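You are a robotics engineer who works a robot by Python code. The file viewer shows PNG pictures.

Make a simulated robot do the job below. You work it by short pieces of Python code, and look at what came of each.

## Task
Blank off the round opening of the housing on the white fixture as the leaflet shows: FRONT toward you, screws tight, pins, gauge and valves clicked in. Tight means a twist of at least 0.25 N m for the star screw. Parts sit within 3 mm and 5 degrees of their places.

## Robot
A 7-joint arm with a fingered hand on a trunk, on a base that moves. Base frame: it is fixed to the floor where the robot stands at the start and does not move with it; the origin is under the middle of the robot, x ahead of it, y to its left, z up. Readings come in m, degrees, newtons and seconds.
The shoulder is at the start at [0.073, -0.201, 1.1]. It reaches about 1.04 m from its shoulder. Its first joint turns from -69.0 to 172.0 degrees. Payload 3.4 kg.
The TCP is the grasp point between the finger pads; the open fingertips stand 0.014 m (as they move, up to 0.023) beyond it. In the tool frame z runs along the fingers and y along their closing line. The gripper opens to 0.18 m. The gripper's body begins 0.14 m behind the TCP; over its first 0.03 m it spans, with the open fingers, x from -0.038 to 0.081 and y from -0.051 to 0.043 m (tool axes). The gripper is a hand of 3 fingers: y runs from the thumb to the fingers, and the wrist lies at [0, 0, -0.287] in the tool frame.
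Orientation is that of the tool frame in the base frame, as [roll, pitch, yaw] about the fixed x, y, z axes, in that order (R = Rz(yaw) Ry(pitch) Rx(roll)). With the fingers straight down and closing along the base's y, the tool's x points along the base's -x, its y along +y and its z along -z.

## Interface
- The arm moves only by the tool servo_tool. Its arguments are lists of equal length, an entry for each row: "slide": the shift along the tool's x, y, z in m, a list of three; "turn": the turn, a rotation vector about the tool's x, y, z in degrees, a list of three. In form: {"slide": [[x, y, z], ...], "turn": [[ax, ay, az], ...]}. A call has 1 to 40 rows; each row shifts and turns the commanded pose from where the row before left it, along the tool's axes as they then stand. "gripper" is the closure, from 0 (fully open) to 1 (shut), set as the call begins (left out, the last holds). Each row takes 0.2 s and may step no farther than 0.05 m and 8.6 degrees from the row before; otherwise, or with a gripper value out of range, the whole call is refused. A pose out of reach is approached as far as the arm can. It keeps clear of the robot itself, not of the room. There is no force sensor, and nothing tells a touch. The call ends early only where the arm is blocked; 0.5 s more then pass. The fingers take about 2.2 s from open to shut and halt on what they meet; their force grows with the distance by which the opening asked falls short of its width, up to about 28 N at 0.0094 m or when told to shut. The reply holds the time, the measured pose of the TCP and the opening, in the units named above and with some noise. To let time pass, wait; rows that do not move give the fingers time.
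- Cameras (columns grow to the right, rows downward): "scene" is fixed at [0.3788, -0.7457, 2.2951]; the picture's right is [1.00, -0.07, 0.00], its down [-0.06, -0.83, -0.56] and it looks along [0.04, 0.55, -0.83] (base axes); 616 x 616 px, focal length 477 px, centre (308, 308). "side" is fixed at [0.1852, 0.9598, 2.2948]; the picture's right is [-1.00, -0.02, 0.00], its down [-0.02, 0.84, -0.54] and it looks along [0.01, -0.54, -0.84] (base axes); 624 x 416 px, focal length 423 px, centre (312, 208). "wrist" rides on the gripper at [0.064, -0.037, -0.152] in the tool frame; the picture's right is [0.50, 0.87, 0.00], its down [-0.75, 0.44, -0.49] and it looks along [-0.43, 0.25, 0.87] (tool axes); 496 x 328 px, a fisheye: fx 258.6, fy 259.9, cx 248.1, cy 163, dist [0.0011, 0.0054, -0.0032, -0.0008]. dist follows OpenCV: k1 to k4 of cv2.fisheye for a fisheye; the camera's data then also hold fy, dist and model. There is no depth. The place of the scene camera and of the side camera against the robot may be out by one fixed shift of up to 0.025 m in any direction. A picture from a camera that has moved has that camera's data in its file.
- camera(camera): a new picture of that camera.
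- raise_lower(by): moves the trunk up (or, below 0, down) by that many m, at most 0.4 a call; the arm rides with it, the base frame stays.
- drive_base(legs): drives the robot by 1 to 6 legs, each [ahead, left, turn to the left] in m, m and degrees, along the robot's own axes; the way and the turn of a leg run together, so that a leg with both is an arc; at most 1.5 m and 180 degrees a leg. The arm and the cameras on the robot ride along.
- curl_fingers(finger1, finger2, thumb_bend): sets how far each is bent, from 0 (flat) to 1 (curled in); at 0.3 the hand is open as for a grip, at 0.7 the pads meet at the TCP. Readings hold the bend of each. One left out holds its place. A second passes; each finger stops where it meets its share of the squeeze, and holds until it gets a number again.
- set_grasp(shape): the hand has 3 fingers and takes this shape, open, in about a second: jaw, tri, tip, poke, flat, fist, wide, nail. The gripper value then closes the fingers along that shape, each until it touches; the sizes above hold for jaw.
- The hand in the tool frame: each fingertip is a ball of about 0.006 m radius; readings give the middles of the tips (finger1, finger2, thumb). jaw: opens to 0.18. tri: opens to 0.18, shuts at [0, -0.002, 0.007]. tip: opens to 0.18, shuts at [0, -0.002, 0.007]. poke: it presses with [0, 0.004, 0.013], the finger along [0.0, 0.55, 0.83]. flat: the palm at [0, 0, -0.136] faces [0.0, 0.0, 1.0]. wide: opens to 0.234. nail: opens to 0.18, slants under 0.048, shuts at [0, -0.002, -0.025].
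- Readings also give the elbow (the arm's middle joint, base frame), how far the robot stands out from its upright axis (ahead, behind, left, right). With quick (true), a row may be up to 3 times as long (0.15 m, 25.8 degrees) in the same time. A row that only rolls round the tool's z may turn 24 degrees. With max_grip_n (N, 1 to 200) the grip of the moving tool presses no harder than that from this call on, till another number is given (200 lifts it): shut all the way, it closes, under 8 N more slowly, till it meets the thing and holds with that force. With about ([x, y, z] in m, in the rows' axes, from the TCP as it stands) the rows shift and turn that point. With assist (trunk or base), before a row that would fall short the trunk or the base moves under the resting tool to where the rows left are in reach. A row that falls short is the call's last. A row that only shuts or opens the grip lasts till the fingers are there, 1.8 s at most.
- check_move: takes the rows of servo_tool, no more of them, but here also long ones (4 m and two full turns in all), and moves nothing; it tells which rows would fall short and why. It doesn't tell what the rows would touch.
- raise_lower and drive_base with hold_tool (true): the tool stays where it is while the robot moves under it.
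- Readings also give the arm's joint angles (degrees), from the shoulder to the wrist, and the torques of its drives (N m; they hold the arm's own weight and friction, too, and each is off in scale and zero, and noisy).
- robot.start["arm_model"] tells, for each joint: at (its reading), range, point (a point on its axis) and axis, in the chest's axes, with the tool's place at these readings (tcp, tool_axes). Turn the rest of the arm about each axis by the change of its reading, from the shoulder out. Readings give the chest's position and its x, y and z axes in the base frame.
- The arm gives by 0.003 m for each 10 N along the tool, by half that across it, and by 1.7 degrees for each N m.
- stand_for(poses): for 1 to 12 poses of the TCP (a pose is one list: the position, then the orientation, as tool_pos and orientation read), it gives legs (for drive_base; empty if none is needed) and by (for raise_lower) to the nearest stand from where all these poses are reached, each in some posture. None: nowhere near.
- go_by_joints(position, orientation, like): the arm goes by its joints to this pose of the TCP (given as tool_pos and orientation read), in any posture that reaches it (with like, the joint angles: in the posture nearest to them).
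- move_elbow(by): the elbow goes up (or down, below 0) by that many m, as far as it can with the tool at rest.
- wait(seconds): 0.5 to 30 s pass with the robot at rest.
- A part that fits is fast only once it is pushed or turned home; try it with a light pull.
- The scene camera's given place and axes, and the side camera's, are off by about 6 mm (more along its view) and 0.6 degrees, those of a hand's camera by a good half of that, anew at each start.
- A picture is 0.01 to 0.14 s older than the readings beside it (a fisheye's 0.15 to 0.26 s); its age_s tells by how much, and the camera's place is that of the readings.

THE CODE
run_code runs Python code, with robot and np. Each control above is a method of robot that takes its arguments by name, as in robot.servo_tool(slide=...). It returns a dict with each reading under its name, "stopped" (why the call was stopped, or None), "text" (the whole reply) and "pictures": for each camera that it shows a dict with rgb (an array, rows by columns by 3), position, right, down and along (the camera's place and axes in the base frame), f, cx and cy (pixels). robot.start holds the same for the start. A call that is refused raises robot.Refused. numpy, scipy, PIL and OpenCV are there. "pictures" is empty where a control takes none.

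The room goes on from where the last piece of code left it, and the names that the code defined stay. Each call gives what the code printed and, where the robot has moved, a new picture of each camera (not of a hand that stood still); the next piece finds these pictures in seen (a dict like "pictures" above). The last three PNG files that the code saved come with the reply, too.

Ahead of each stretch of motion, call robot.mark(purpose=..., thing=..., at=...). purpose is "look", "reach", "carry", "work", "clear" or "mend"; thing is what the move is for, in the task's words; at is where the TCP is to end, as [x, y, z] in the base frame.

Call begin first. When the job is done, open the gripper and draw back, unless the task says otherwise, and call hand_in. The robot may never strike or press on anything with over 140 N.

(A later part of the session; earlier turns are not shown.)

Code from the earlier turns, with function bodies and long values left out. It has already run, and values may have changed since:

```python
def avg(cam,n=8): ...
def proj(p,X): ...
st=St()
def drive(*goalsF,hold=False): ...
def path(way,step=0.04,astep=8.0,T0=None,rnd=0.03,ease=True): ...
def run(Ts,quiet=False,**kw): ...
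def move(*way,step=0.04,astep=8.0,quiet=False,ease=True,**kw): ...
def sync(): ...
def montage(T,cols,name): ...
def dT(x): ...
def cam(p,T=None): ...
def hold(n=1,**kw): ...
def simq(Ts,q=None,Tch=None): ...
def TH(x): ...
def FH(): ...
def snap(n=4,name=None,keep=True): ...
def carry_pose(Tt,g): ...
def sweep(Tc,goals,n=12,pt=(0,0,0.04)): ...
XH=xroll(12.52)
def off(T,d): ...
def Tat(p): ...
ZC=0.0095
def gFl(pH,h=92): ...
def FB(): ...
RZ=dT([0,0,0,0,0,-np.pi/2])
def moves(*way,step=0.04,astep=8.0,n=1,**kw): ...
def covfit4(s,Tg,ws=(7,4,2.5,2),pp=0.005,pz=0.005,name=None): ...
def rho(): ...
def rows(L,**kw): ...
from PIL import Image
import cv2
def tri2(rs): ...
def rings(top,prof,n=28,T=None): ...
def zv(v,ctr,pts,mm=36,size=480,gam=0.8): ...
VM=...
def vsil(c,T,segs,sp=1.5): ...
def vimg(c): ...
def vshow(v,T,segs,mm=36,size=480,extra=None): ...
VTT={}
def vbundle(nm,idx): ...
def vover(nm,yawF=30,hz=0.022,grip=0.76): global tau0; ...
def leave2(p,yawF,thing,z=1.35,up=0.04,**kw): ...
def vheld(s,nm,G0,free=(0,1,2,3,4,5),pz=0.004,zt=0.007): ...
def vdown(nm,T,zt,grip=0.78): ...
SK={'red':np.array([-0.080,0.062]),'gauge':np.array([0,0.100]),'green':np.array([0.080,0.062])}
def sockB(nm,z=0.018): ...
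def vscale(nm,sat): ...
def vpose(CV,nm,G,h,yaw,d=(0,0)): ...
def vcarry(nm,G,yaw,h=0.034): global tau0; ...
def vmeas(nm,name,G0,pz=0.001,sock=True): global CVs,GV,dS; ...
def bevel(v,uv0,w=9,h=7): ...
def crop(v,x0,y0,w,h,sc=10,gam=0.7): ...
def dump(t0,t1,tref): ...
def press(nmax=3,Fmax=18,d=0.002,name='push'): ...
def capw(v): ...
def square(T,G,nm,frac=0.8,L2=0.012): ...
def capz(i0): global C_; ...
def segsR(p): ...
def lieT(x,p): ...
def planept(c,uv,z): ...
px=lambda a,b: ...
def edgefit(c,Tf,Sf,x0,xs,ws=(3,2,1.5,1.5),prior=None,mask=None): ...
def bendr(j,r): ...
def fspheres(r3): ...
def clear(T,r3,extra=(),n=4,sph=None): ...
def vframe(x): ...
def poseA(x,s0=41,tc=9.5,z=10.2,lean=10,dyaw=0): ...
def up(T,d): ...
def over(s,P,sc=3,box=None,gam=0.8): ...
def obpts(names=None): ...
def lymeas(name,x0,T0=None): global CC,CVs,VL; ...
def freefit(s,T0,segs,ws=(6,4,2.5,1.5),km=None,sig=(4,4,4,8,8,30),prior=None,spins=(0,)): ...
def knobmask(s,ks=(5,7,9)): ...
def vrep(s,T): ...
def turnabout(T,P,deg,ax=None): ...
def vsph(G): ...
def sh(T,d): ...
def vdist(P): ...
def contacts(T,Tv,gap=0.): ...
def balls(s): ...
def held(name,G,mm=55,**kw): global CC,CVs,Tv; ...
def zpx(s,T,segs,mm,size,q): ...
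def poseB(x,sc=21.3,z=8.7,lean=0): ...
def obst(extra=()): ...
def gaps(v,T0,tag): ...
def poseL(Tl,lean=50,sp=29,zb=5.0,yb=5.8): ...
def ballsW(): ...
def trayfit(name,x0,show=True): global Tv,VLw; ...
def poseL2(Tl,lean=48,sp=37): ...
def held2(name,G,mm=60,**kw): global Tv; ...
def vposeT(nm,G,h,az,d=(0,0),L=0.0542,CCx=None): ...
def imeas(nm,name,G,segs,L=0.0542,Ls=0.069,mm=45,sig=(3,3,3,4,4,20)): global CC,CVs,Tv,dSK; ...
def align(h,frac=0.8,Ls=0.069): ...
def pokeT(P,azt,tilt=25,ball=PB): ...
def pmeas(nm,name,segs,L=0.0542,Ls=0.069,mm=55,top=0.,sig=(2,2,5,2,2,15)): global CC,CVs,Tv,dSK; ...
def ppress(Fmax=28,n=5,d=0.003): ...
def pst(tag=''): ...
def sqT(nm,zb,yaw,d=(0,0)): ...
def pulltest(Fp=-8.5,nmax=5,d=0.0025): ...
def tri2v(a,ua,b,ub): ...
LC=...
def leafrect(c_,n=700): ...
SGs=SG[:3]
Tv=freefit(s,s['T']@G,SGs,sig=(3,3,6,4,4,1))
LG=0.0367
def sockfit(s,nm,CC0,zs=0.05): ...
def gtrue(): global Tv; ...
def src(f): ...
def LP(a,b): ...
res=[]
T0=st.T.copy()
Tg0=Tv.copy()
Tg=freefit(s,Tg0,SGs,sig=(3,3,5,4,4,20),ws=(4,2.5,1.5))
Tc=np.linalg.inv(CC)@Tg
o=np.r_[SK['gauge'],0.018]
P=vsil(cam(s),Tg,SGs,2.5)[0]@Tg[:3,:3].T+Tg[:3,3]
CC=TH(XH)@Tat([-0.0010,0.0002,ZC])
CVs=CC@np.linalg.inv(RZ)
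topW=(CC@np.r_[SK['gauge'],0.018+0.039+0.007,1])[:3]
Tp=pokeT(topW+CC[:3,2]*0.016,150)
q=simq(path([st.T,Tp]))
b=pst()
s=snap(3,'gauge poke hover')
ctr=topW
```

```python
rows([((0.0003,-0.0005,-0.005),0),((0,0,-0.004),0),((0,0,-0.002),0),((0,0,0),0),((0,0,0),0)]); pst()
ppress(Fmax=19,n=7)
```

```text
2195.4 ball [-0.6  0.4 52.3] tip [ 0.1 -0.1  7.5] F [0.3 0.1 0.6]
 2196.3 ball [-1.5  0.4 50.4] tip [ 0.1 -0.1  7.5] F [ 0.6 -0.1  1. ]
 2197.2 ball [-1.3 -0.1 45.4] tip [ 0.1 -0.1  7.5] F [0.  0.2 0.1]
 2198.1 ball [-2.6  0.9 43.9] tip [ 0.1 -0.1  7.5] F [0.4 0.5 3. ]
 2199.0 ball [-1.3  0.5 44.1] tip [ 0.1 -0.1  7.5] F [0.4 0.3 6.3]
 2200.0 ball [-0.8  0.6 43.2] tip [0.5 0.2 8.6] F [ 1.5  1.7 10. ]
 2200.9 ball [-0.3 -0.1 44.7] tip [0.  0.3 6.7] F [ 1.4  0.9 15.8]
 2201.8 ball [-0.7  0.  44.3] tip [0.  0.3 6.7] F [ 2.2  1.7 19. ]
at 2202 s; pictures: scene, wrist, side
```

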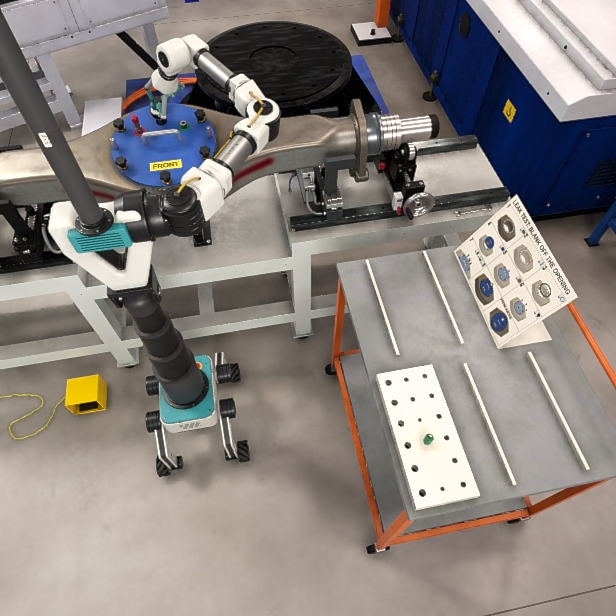

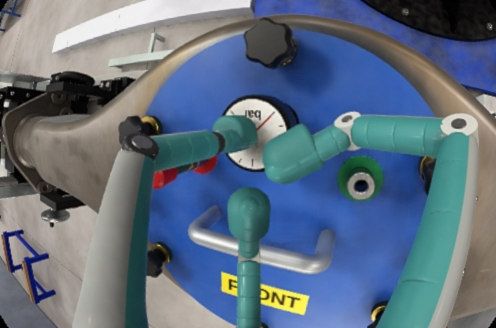

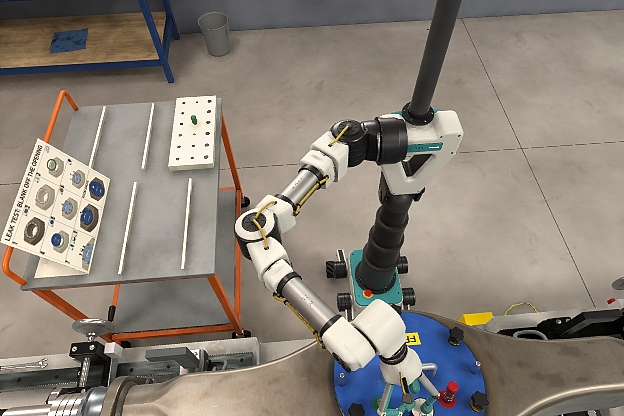

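```python
Tu=sqT('gauge',0.105,60)
robot.mark(purpose='work',thing='gauge',at=[round(float(x),3) for x in sqT('gauge',0.036,60)[:3,3]])
moves(up(st.T,0.035),Tu,step=0.02,n=0)
st.r=robot.set_grasp(shape='jaw')
Tg_=sqT('gauge',0.035,60)
print(clear(Tg_,[41,41,41],extra=[('red',np.array([-80,62.]),11,0,72)]))
hold(2,gripper=0.62,max_grip_n=200,quiet=True)
moves(up(Tg_,0.03),Tg_,step=0.015,n=3); tau0=np.array(st.r['joint torques'])
s=snap(3,'gauge pull0')
Tg=freefit(s,CC@Tat([0,0.1,0.018+LG])@np.linalg.inv(CC)@(Tg@Tat([0,0,0]))@np.eye(4) if False else Tg,SGs,sig=(3,3,5,4,4,20),ws=(4,2.5,1.5)); G=np.linalg.inv(s['T'])@Tg
Tc=np.linalg.inv(CC)@Tg; print('foot',(((Tc@[0,0,-LG,1])[:3]-o)*1000).round(1),'in tool',(G[:3,3]*1000).round(1),freefit.info,rho())
P=vsil(cam(s),Tg,SGs,2.5)[0]@Tg[:3,:3].T+Tg[:3,3]; ctr=(Tg@[0,0,-0.02,1])[:3]
montage([zv(s,ctr,P,55,850),zv(s,ctr,None,55,850,0.45)],2,'a.png')
```

```text
[(28.0, 'sock gauge', 30), (29.0, 'cover', 30), (31.6, 'knob3', 33), (32.2, 'hbar', 20)]
foot [3.  0.7 0.9] in tool [  1.2   2.9 -13.6] (364, 0.29) [40.5 40.7 41.6]
at 2209 s; pictures: scene, wrist, side, a.png
```

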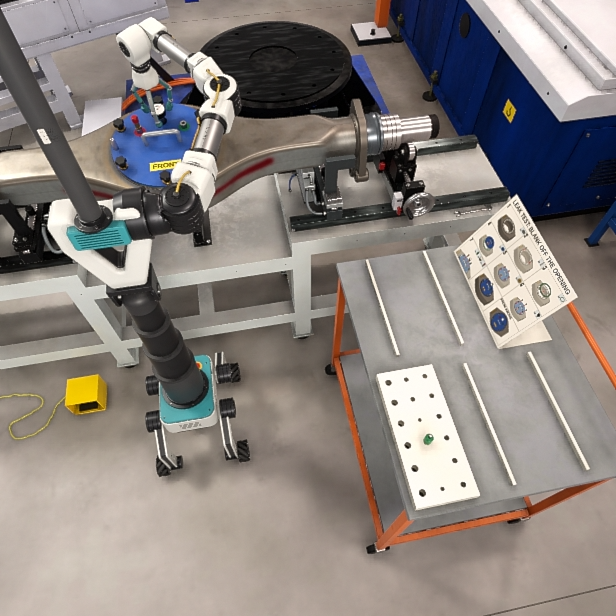

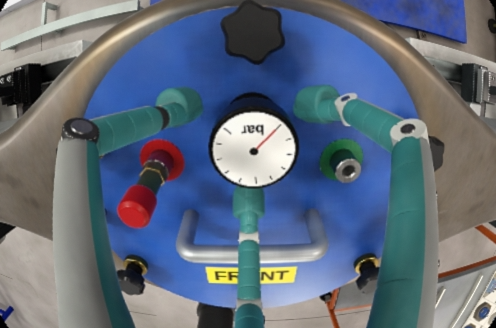

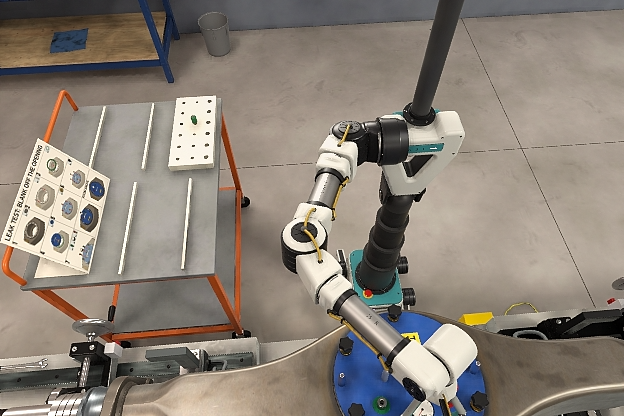

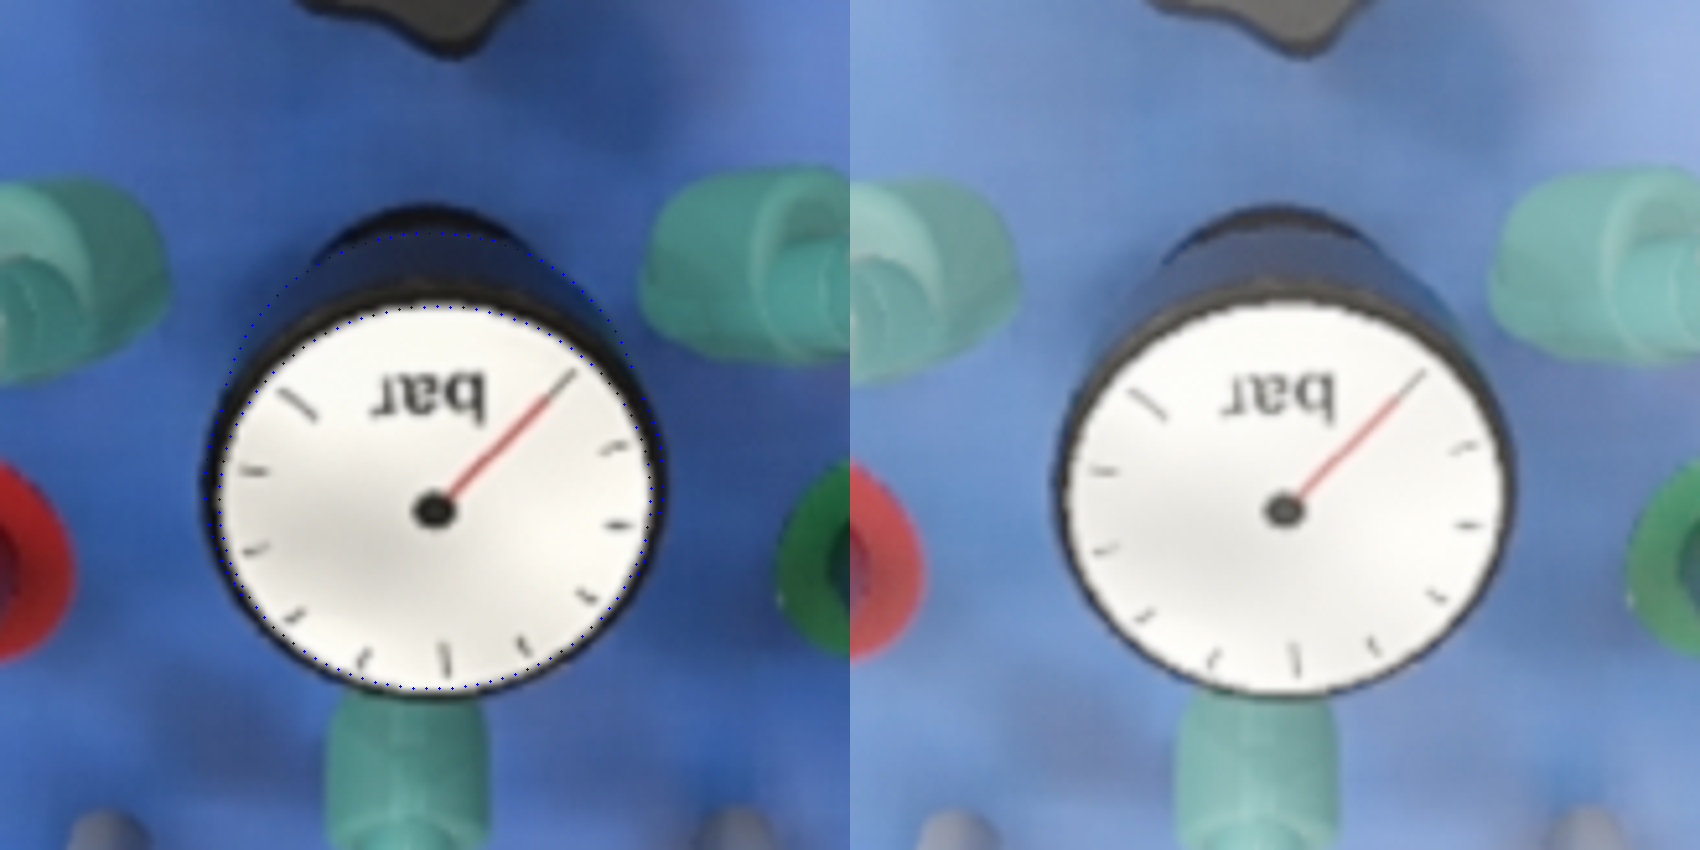

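```python
T1=st.T@Tat([0.001,0.0025,0])
run([T1,T1],quiet=True,gripper=0.79,max_grip_n=8); hold(4,quiet=True); print(rho(),FH().round(1))
s0=snap(3,'gauge pull1'); G0=np.linalg.inv(s0['T'])@freefit(s0,Tg,SGs,sig=(3,3,5,4,4,20),ws=(4,2.5,1.5)); print((G0[:3,3]*1000).round(1))
ok=pulltest(Fp=-8,nmax=5); print(ok)
s1=snap(3,'gauge pull2'); Tg1=freefit(s1,Tg,SGs,sig=(3,3,5,4,4,20),ws=(4,2.5,1.5)); print(((np.linalg.inv(s1['T'])@Tg1)[:3,3]*1000).round(1))
montage([crop(s0,170,70,160,140,5,0.5),crop(s1,170,70,160,140,5,0.5)],2,'a.png')
```

```text
[29.9 28.7 30.1] [-1.7  0.8 -6.4]
[ -0.1  -0.3 -15.5]
 pull [ -3.4   0.6 -13.8] rise 2.5 cmd 6.9 [28.4 28.7 31.3]
True
[ -0.5  -0.4 -14.6]
at 2212 s; pictures: scene, wrist, side, a.png
```

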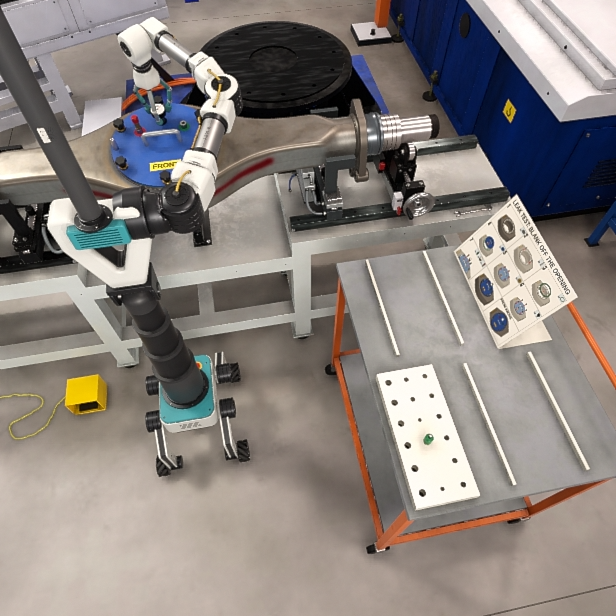

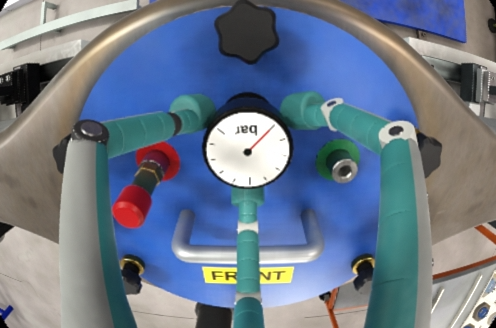

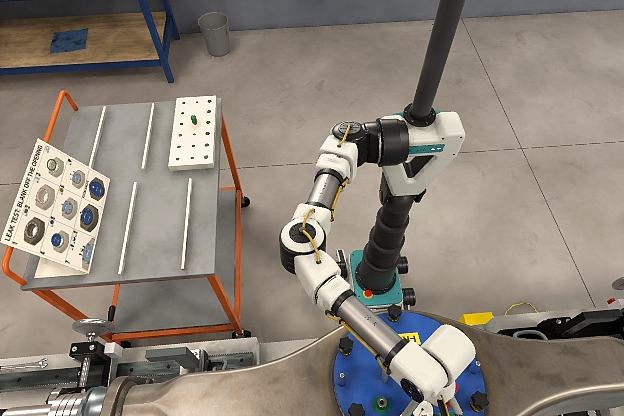

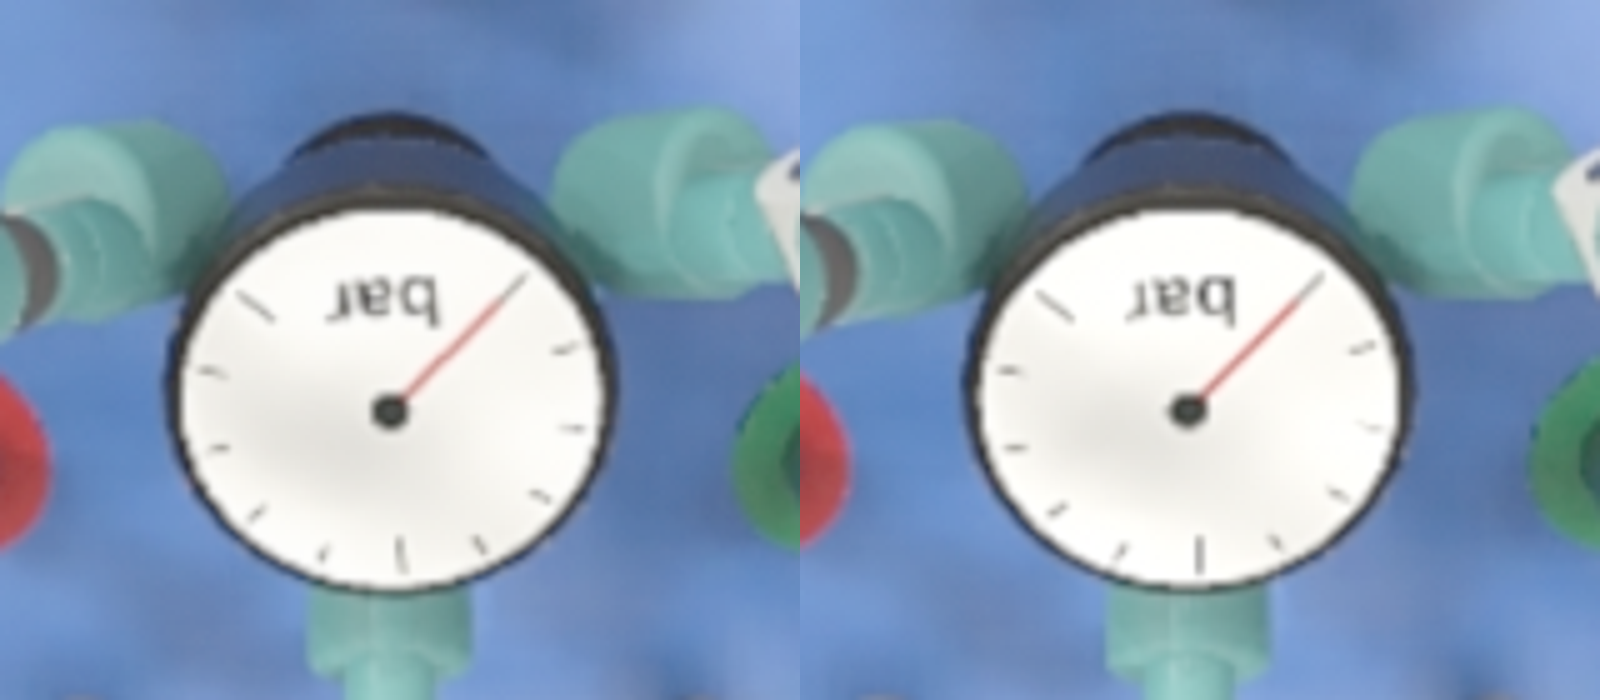

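```python
robot.mark(purpose='clear',thing='gauge',at=[round(float(x),3) for x in up(st.T,0.05)[:3,3]])
rows([((0,0,-0.005),0),((0,0,0),0)]); hold(2,gripper=0.63,quiet=True); print(rho(),FH().round(1))
p=VTT['green'][:3,3]
ok=leave2(p,-90,'gauge',up=0.06,step=0.03); print(ok)
if ok:
    Tgr=vover('green',yawF=-90,hz=0.035,grip=0.78)
```

```text
[39.3 40.4 40.2] [-0.5  0.4 -0.5]
q7 -23.0 36.0 err 0.0 end [0.031 0.746 1.35 ]
-0.356 0.416
True
base F [ 0.0147 -1.0908] 9.53 None
vs map [ 1.2 -3.4  3. ] in tool [ 3.5 -0.8 32. ] {'n': 96, 'sc': 60, 'med': 0.25} [86.8, 36.2, -99.6, 68.3, -88.5, 78.3, 41.7]
at 2225 s; pictures: scene, wrist, side, a.png
```

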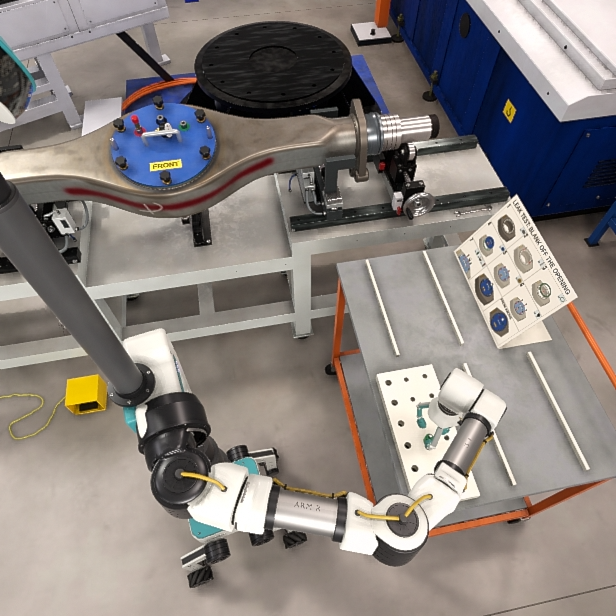

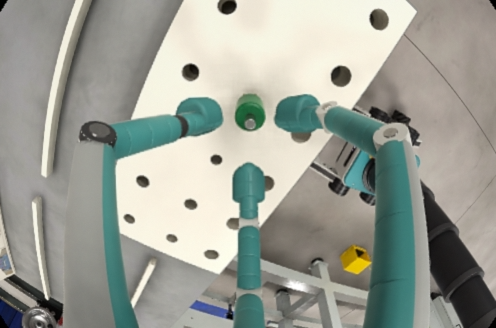

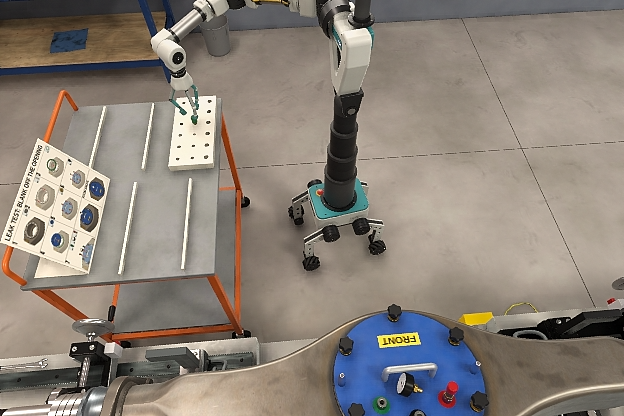

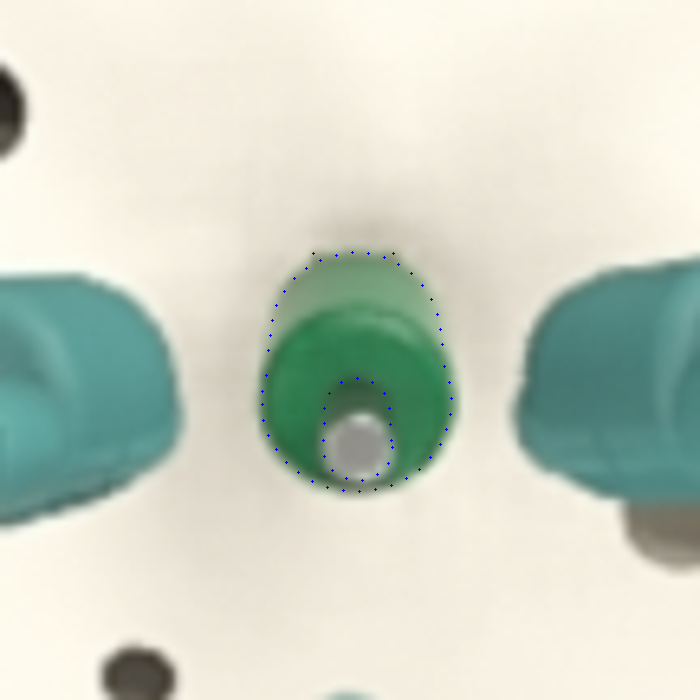

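```python
s,Tgr,G=vdown('green',Tgr,p[2]-0.011,grip=0.78)
Image.fromarray(vshow(s,Tgr,VM['green'],45,800)).save('a.png'); print(rho())
```

```text
at: in tool [  0.3  -0.2 -14.3] {'n': 122, 'sc': 74, 'med': 0.25} [ 0.1  0.2 -0.2]
[26.  26.3 26.4]
at 2226 s; pictures: scene, wrist, side, a.png
```

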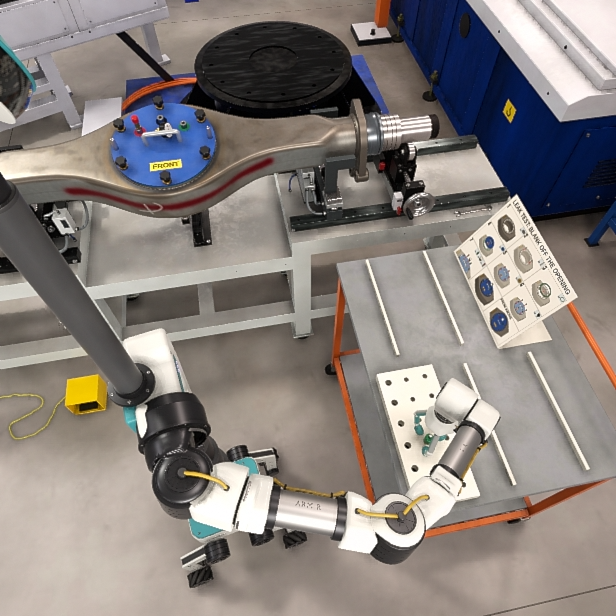

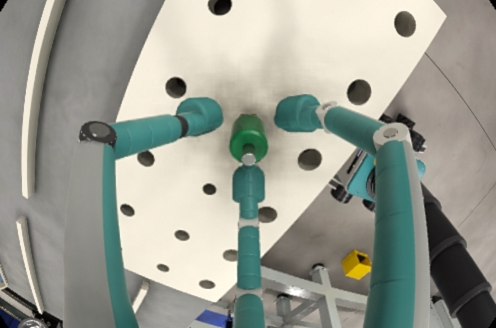

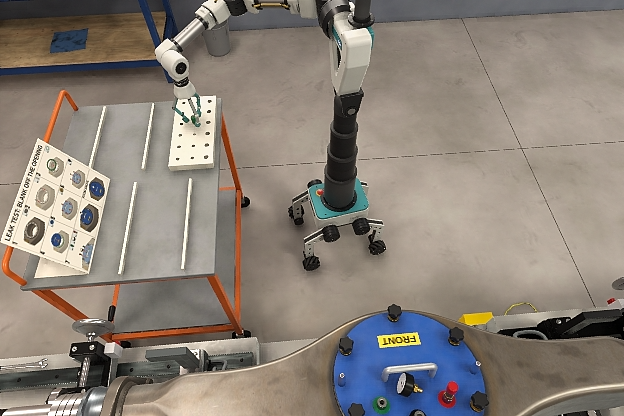

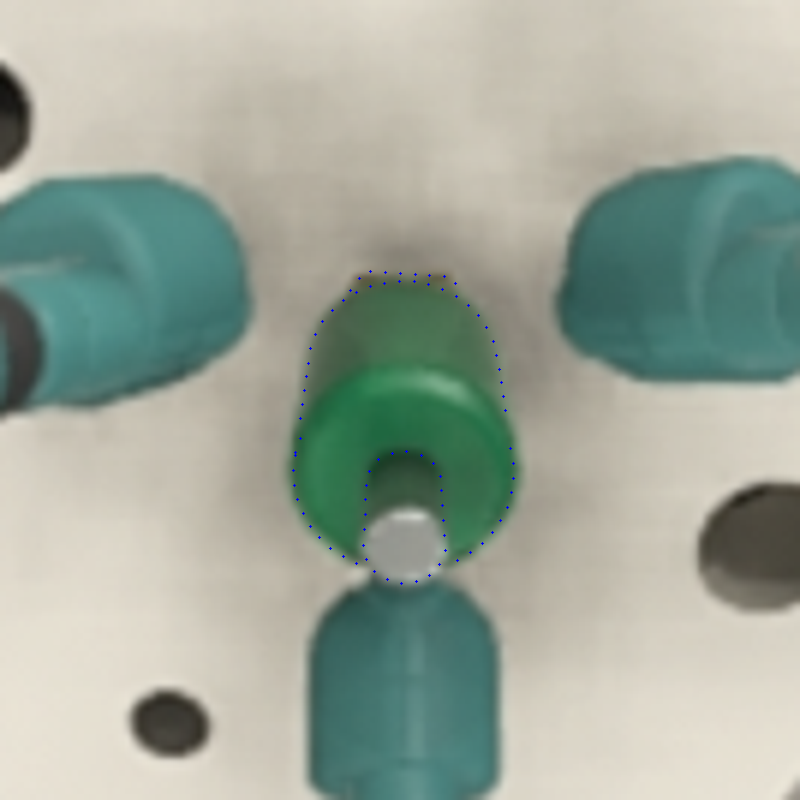

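```python
SGn=VM['green']; LN=0.0384
hold(5,gripper=0.935,max_grip_n=8,quiet=True); print(rho(),FB().round(1))
robot.mark(purpose='carry',thing='green valve',at=[round(float(x),3) for x in (CC@np.r_[SK['green'],0.045,1])[:3]])
T0=st.T.copy()
run([off(T0,[0,0,dz]) for dz in (0.005,0.012,0.022,0.035,0.045,0.045,0.045)],quiet=True); print(rho(),FB().round(1))
s=snap(4,'green lifted'); Tv=freefit(s,s['T']@G,SGn,sig=(3,3,3,4,4,20),ws=(4,2.5,1.5)); Gn=np.linalg.inv(s['T'])@Tv
print((Gn[:3,3]*1000).round(1),np.degrees(Gn[:2,2]).round(1),freefit.info)
P=vsil(cam(s),Tv,SGn,2.5)[0]@Tv[:3,:3].T+Tv[:3,3]; ctr=(Tv@[0,0,-0.015,1])[:3]
montage([zv(s,ctr,P,40,850),zv(s,ctr,None,40,850,0.6)],2,'a.png')
```

```text
[16.7 15.3 16.4] [ 0.4  0.6 -1.5]
[16.7 15.3 16.4] [ 0.7  0.8 -2.7]
[  3.1  -1.5 -21.4] [0.5 0.5] (126, 0.16)
at 2229 s; pictures: scene, wrist, side, a.png
```

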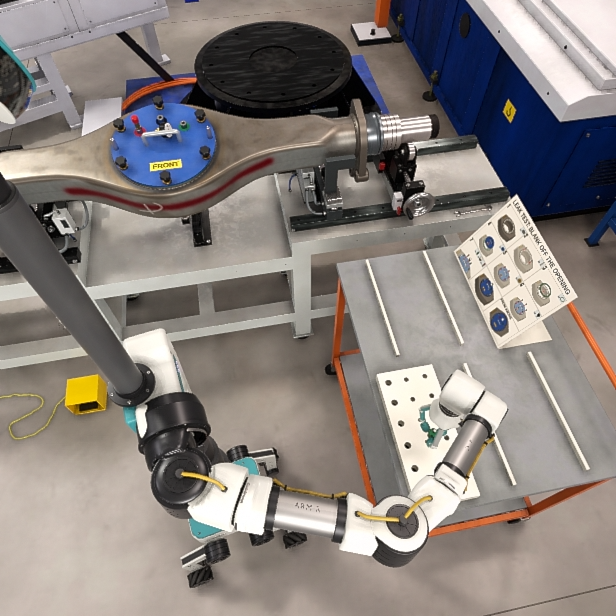

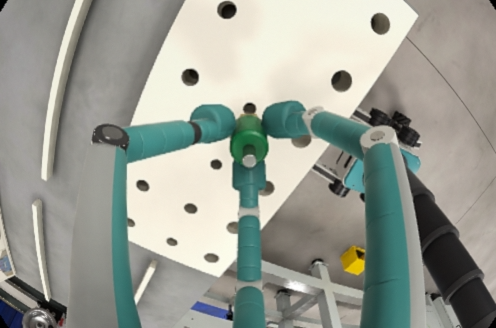

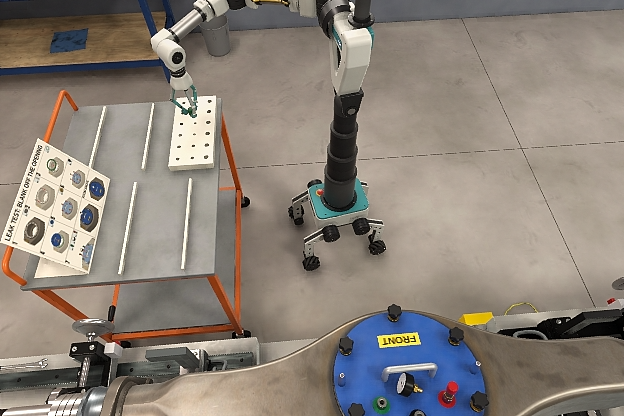

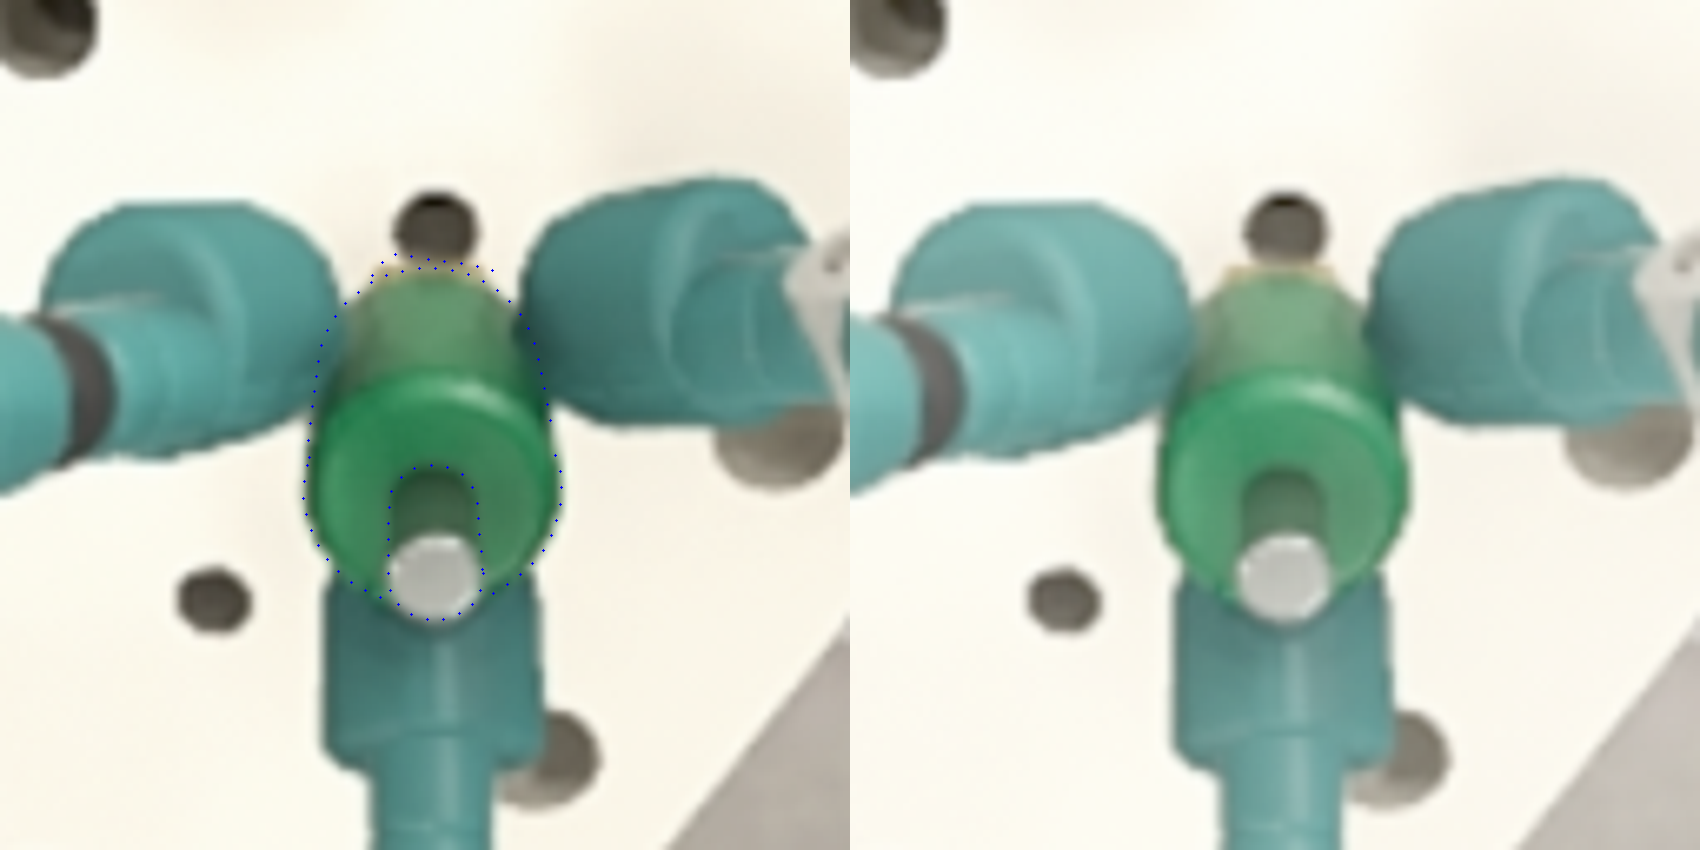

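```python
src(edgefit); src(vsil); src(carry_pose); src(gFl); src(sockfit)
tp=np.mean([robot.camera(camera='wrist')['fingertips'] if 'fingertips' in robot.camera(camera='wrist') else st.r['fingertips'] for i in range(4)],0)*1000; print(tp)
from scipy.optimize import least_squares
cc=least_squares(lambda y:np.hypot(tp[:,0]-y[0],tp[:,1]-y[1])-y[2],[0,0,16]).x; print(cc.round(2))
print([l['fingertips'] for l in st.log[-3:]])
```

```text
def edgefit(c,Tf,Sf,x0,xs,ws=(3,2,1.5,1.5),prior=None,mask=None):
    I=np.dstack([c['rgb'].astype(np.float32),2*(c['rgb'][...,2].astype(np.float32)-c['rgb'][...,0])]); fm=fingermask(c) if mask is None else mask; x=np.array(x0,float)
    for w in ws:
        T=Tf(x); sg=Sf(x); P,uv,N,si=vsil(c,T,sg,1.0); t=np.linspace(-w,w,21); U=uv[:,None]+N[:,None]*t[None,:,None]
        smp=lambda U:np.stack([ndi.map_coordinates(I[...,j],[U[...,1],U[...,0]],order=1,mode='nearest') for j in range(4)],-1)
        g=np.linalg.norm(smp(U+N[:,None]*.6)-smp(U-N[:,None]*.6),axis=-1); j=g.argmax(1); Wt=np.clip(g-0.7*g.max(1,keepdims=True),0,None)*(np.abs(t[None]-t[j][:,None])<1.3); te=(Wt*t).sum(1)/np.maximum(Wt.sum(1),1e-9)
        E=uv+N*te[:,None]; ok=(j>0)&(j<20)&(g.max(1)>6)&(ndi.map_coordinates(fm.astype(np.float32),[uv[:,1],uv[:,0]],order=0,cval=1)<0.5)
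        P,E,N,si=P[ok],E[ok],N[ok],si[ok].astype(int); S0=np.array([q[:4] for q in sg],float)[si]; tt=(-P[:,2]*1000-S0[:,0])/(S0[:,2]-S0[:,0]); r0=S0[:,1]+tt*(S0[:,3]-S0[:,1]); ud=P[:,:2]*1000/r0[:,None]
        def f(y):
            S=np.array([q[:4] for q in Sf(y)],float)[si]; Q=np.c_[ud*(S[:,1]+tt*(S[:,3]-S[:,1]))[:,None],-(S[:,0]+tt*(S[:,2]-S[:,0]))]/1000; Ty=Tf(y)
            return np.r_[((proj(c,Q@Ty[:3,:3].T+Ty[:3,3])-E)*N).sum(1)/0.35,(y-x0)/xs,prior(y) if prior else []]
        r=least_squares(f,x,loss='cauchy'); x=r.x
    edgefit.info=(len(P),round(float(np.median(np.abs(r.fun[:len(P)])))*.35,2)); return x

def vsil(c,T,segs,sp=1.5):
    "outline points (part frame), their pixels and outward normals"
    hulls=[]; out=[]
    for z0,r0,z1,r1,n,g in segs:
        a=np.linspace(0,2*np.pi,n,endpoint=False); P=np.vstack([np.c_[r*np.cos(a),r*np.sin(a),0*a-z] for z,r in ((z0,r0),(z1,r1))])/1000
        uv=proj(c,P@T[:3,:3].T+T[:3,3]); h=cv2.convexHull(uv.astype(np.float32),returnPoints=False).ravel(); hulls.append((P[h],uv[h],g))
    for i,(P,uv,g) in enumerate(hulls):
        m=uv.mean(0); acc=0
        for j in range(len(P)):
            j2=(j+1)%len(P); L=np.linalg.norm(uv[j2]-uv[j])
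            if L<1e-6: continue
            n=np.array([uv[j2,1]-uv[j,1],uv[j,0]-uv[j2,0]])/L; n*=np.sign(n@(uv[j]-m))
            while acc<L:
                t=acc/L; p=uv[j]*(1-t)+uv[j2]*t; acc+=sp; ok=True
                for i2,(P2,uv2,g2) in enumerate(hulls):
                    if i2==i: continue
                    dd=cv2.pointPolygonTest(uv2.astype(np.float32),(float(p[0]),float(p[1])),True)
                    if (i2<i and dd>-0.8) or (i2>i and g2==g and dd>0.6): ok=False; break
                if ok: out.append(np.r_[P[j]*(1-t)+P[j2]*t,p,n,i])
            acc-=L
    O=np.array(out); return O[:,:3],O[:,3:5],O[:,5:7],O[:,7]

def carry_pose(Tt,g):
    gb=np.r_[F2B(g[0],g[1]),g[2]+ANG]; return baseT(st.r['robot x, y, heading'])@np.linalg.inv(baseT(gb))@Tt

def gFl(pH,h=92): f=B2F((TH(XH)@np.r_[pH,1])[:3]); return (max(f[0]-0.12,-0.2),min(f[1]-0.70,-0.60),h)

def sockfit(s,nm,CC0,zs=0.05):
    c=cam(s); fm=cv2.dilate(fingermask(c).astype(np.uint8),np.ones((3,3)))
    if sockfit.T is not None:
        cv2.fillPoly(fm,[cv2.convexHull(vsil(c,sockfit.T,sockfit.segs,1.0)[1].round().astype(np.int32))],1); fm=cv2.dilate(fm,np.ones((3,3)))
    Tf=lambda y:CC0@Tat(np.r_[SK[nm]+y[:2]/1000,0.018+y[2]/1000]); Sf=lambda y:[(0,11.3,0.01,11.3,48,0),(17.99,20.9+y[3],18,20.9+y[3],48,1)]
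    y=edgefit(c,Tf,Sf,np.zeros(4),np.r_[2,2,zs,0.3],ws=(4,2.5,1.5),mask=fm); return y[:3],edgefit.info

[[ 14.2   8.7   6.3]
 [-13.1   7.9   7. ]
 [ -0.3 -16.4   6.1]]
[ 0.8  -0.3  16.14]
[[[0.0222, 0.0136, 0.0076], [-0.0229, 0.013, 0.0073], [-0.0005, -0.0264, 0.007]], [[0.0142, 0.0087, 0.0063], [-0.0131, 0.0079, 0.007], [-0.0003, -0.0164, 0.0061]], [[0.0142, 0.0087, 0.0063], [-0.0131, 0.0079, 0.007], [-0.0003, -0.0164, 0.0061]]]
at 2229 s; pictures: none, as the robot has not moved
```

```python
def Sgn(y): # y: rbody, Lbody, rtop, Ltop, rhex
    return [(-12.87-y[3],3.756+y[2],0,3.756+y[2],24,2),(0,9.135+y[0],2,11.135+y[0],36,0),(2,11.135+y[0],29.76+y[1],11.135+y[0],36,0),(29.76+y[1],10.53+y[4],38.39,10.53+y[4],6,1)]
sA=[v for v in st.views if v.get('name')=='at green'][-1]; sB=s
for nm_,v,c0 in (('at',sA,None),('lifted',sB,(0.6,-0.3))):
    T0_=v['T']@G
    Tf=lambda y:T0_@dT(np.r_[y[:3]/1000,np.radians(y[3:6])])
    def pr(y):
        Gx=np.linalg.inv(v['T'])@Tf(y); b=(Gx@[0,0,-0.021,1])[:3]*1000
        return [] if c0 is None else [(b[0]-c0[0])/0.4,(b[1]-c0[1])/0.4]
    y=edgefit(cam(v),Tf,lambda y:Sgn(y[6:]),np.zeros(11),np.r_[3,3,0.5 if c0 is None else 2,0.4 if c0 is None else 2,0.4 if c0 is None else 2,20,0.6,1.5,0.5,1.5,0.6],ws=(3,2,1.5,1.5),prior=pr)
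    Gx=np.linalg.inv(v['T'])@Tf(y); print(nm_,(Gx[:3,3]*1000).round(1),np.degrees(Gx[:2,2]).round(1),'tip',((Gx@[0,0,-0.0534,1])[:3]*1000).round(1),y[6:].round(2),edgefit.info)
    if c0 is None: yA=y[6:].copy()
    else: yB=y[6:].copy(); GxB=Gx
```

```text
at [  0.7  -0.4 -14.5] [ 1.7 -0.6] tip [-0.9  0.1 38.9] [0.32 2.23 0.01 1.64 0.72] (178, 0.2)
lifted [  0.6  -0.1 -15.2] [0.  0.3] tip [ 0.6 -0.4 38.2] [ 0.6   3.19 -0.01  1.26 -0.39] (111, 0.15)
at 2229 s; pictures: none, as the robot has not moved
```

```python
SGn=Sgn((yA+yB)/2); Gn=GxB.copy()
CC=TH(XH)@Tat([0.0005,0.0002,ZC]); CVs=CC@np.linalg.inv(RZ)
g=gFl(np.r_[SK['green'],ZC]); Th=vposeT('green',Gn,0.055,90,L=LN); print(Th[:3,3].round(3),g)
Thi=Th.copy(); Thi[2,3]=max(1.33,Th[2,3]+0.03)
Tc=carry_pose(Thi,g); q=simq(path([st.T,off(st.T,[0,0,0.1]),Tc])); print(q[0,:7].round(),q[-1,:7].round(),q[:,7].max().round(2),Tc[:3,3].round(3)); sw=sweep(Tc,[g],8); print(sw[:,3].max().round(3),sw[:,4].max().round(3))
EX=[('red',np.array([-80,62.]),11,0,72),('gauge',np.array([0,100.]),27,35,58)]
print(clear(vposeT('green',Gn,0.0,90,L=LN),[27,27,27],extra=EX))
```

```text
[0.016 0.769 1.281] (np.float64(-0.036027611237799795), np.float64(-0.6556188502976253), 92)
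[ 88.  37. -99.  69. -89.  80.  42.] [111.  29. -92.  62. -85.  96.  35.] 0.0 [ 0.764 -0.295  1.33 ]
-0.382 0.44
[(16.2, 'sock green', 30), (24.4, 'knob1', 3), (26.1, 'hbar', 18), (26.3, 'hbar', 18)]
at 2229 s; pictures: none, as the robot has not moved
```

```python
moves(off(st.T,[0,0,0.1]),Tc,step=0.04,n=0)
drive(g); sync()
moves(Th,step=0.025,n=3); tau0=np.array(st.r['joint torques'])
s,G1=imeas('green','green high',Gn,SGn,L=LN,Ls=LN+0.015,mm=60,sig=(1,1,0.7,1.5,1.5,20))
print((np.linalg.inv(TH(XH))@CC)[:3,3]*1000)
```

```text
base F [-0.0391 -0.6486] 91.23 None
  cover [1.1 1.9 2. ] turn 0.01 n [132, 12, 12] med 0.13
 tip [ 2.7 -0.5 40.4] foot [ 2.9 -0.  55.3] lean [0.8 1.6] (75, 0.11) | socket shift [-0.2 -0.2  0. ] (88, 0.12) | top in tool [  1.6  -2.  -17.5] F [0. 0. 0.] [16.1 15.5 16.7] [ 1.52  0.72 -1.78]
[-1.8803  1.1037 11.4936]
at 2237 s; pictures: scene, wrist, side, a.png
```

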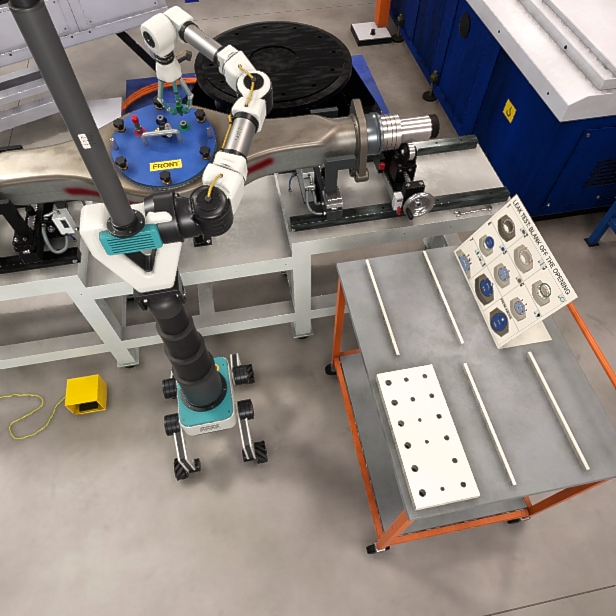

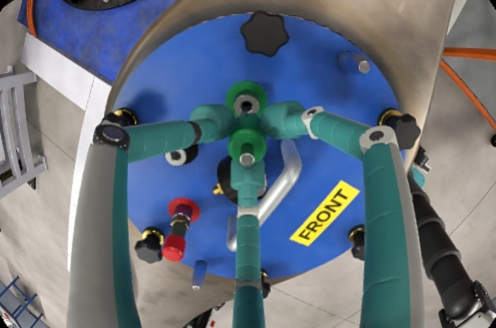

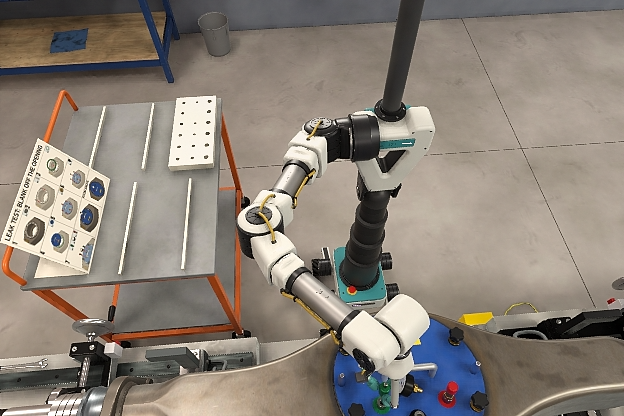

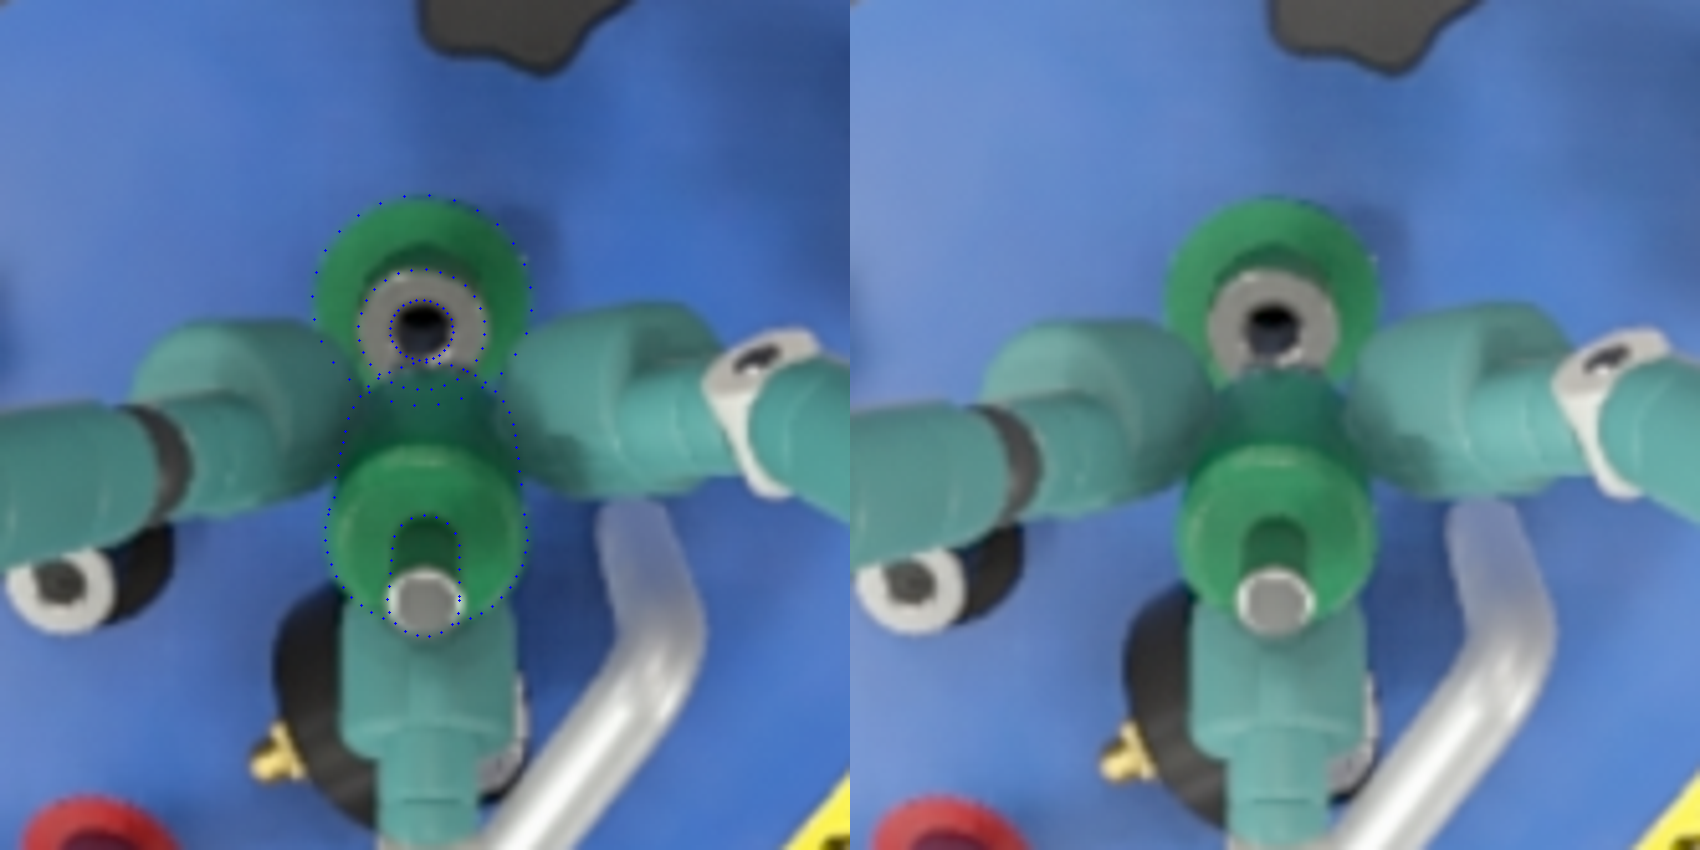

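```python
sd=avg('side',6); sc=avg('scene',6)
montage([crop(s,150,110,150,150,6,0.6),crop(sd,360,345,75,71,12,0.7)[:852,:900].repeat(1,0) if False else np.array(Image.fromarray(crop(sd,365,341,75,75,12,0.7)))],2,'a.png')
Image.fromarray(crop(sc,115,90,100,80,12,0.7)).save('b.png')
for l in st.log[-14:]: print(l['time_s'],np.round(l['tool_pos'],3),l.get('stopped'),np.round(np.hypot(*np.array(l['fingertips'])[:,:2].T)*1000,1))
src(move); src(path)
```

```text
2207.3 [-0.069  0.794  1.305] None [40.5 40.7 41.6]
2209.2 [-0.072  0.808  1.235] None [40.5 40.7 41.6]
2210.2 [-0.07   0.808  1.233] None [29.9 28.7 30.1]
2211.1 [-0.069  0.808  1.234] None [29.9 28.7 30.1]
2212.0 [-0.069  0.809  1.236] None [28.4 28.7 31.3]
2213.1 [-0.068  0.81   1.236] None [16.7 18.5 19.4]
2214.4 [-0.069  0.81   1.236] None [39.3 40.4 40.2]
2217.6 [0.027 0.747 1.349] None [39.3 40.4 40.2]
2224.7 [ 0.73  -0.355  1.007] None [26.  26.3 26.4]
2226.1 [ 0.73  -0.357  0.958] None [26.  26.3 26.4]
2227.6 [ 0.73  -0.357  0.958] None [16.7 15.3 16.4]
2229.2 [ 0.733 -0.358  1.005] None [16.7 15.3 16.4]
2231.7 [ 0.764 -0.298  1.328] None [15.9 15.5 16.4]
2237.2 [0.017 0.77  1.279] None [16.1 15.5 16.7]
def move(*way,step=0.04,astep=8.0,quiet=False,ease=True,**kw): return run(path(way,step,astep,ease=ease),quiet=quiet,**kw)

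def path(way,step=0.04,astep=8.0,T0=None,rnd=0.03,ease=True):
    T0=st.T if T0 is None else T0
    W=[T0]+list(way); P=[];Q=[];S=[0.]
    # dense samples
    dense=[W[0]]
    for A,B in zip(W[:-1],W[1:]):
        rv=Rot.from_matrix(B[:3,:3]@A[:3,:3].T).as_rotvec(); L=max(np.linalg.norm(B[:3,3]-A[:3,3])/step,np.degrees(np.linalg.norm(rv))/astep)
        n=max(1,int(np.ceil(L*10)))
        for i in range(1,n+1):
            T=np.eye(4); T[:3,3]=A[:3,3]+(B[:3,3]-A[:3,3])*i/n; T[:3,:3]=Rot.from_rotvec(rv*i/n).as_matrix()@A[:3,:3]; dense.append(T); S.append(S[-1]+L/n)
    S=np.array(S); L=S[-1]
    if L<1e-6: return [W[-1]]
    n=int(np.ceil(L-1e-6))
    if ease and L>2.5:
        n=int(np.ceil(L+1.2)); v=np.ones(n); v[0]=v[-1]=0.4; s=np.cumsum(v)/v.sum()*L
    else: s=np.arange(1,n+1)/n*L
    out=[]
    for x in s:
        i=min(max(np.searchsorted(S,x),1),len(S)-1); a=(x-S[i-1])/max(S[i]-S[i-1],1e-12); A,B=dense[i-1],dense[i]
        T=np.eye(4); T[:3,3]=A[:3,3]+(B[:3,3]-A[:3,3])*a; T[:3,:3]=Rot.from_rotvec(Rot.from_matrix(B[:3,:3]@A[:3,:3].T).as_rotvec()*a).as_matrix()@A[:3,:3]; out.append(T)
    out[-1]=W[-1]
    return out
at 2237 s; pictures: a.png, b.png
```

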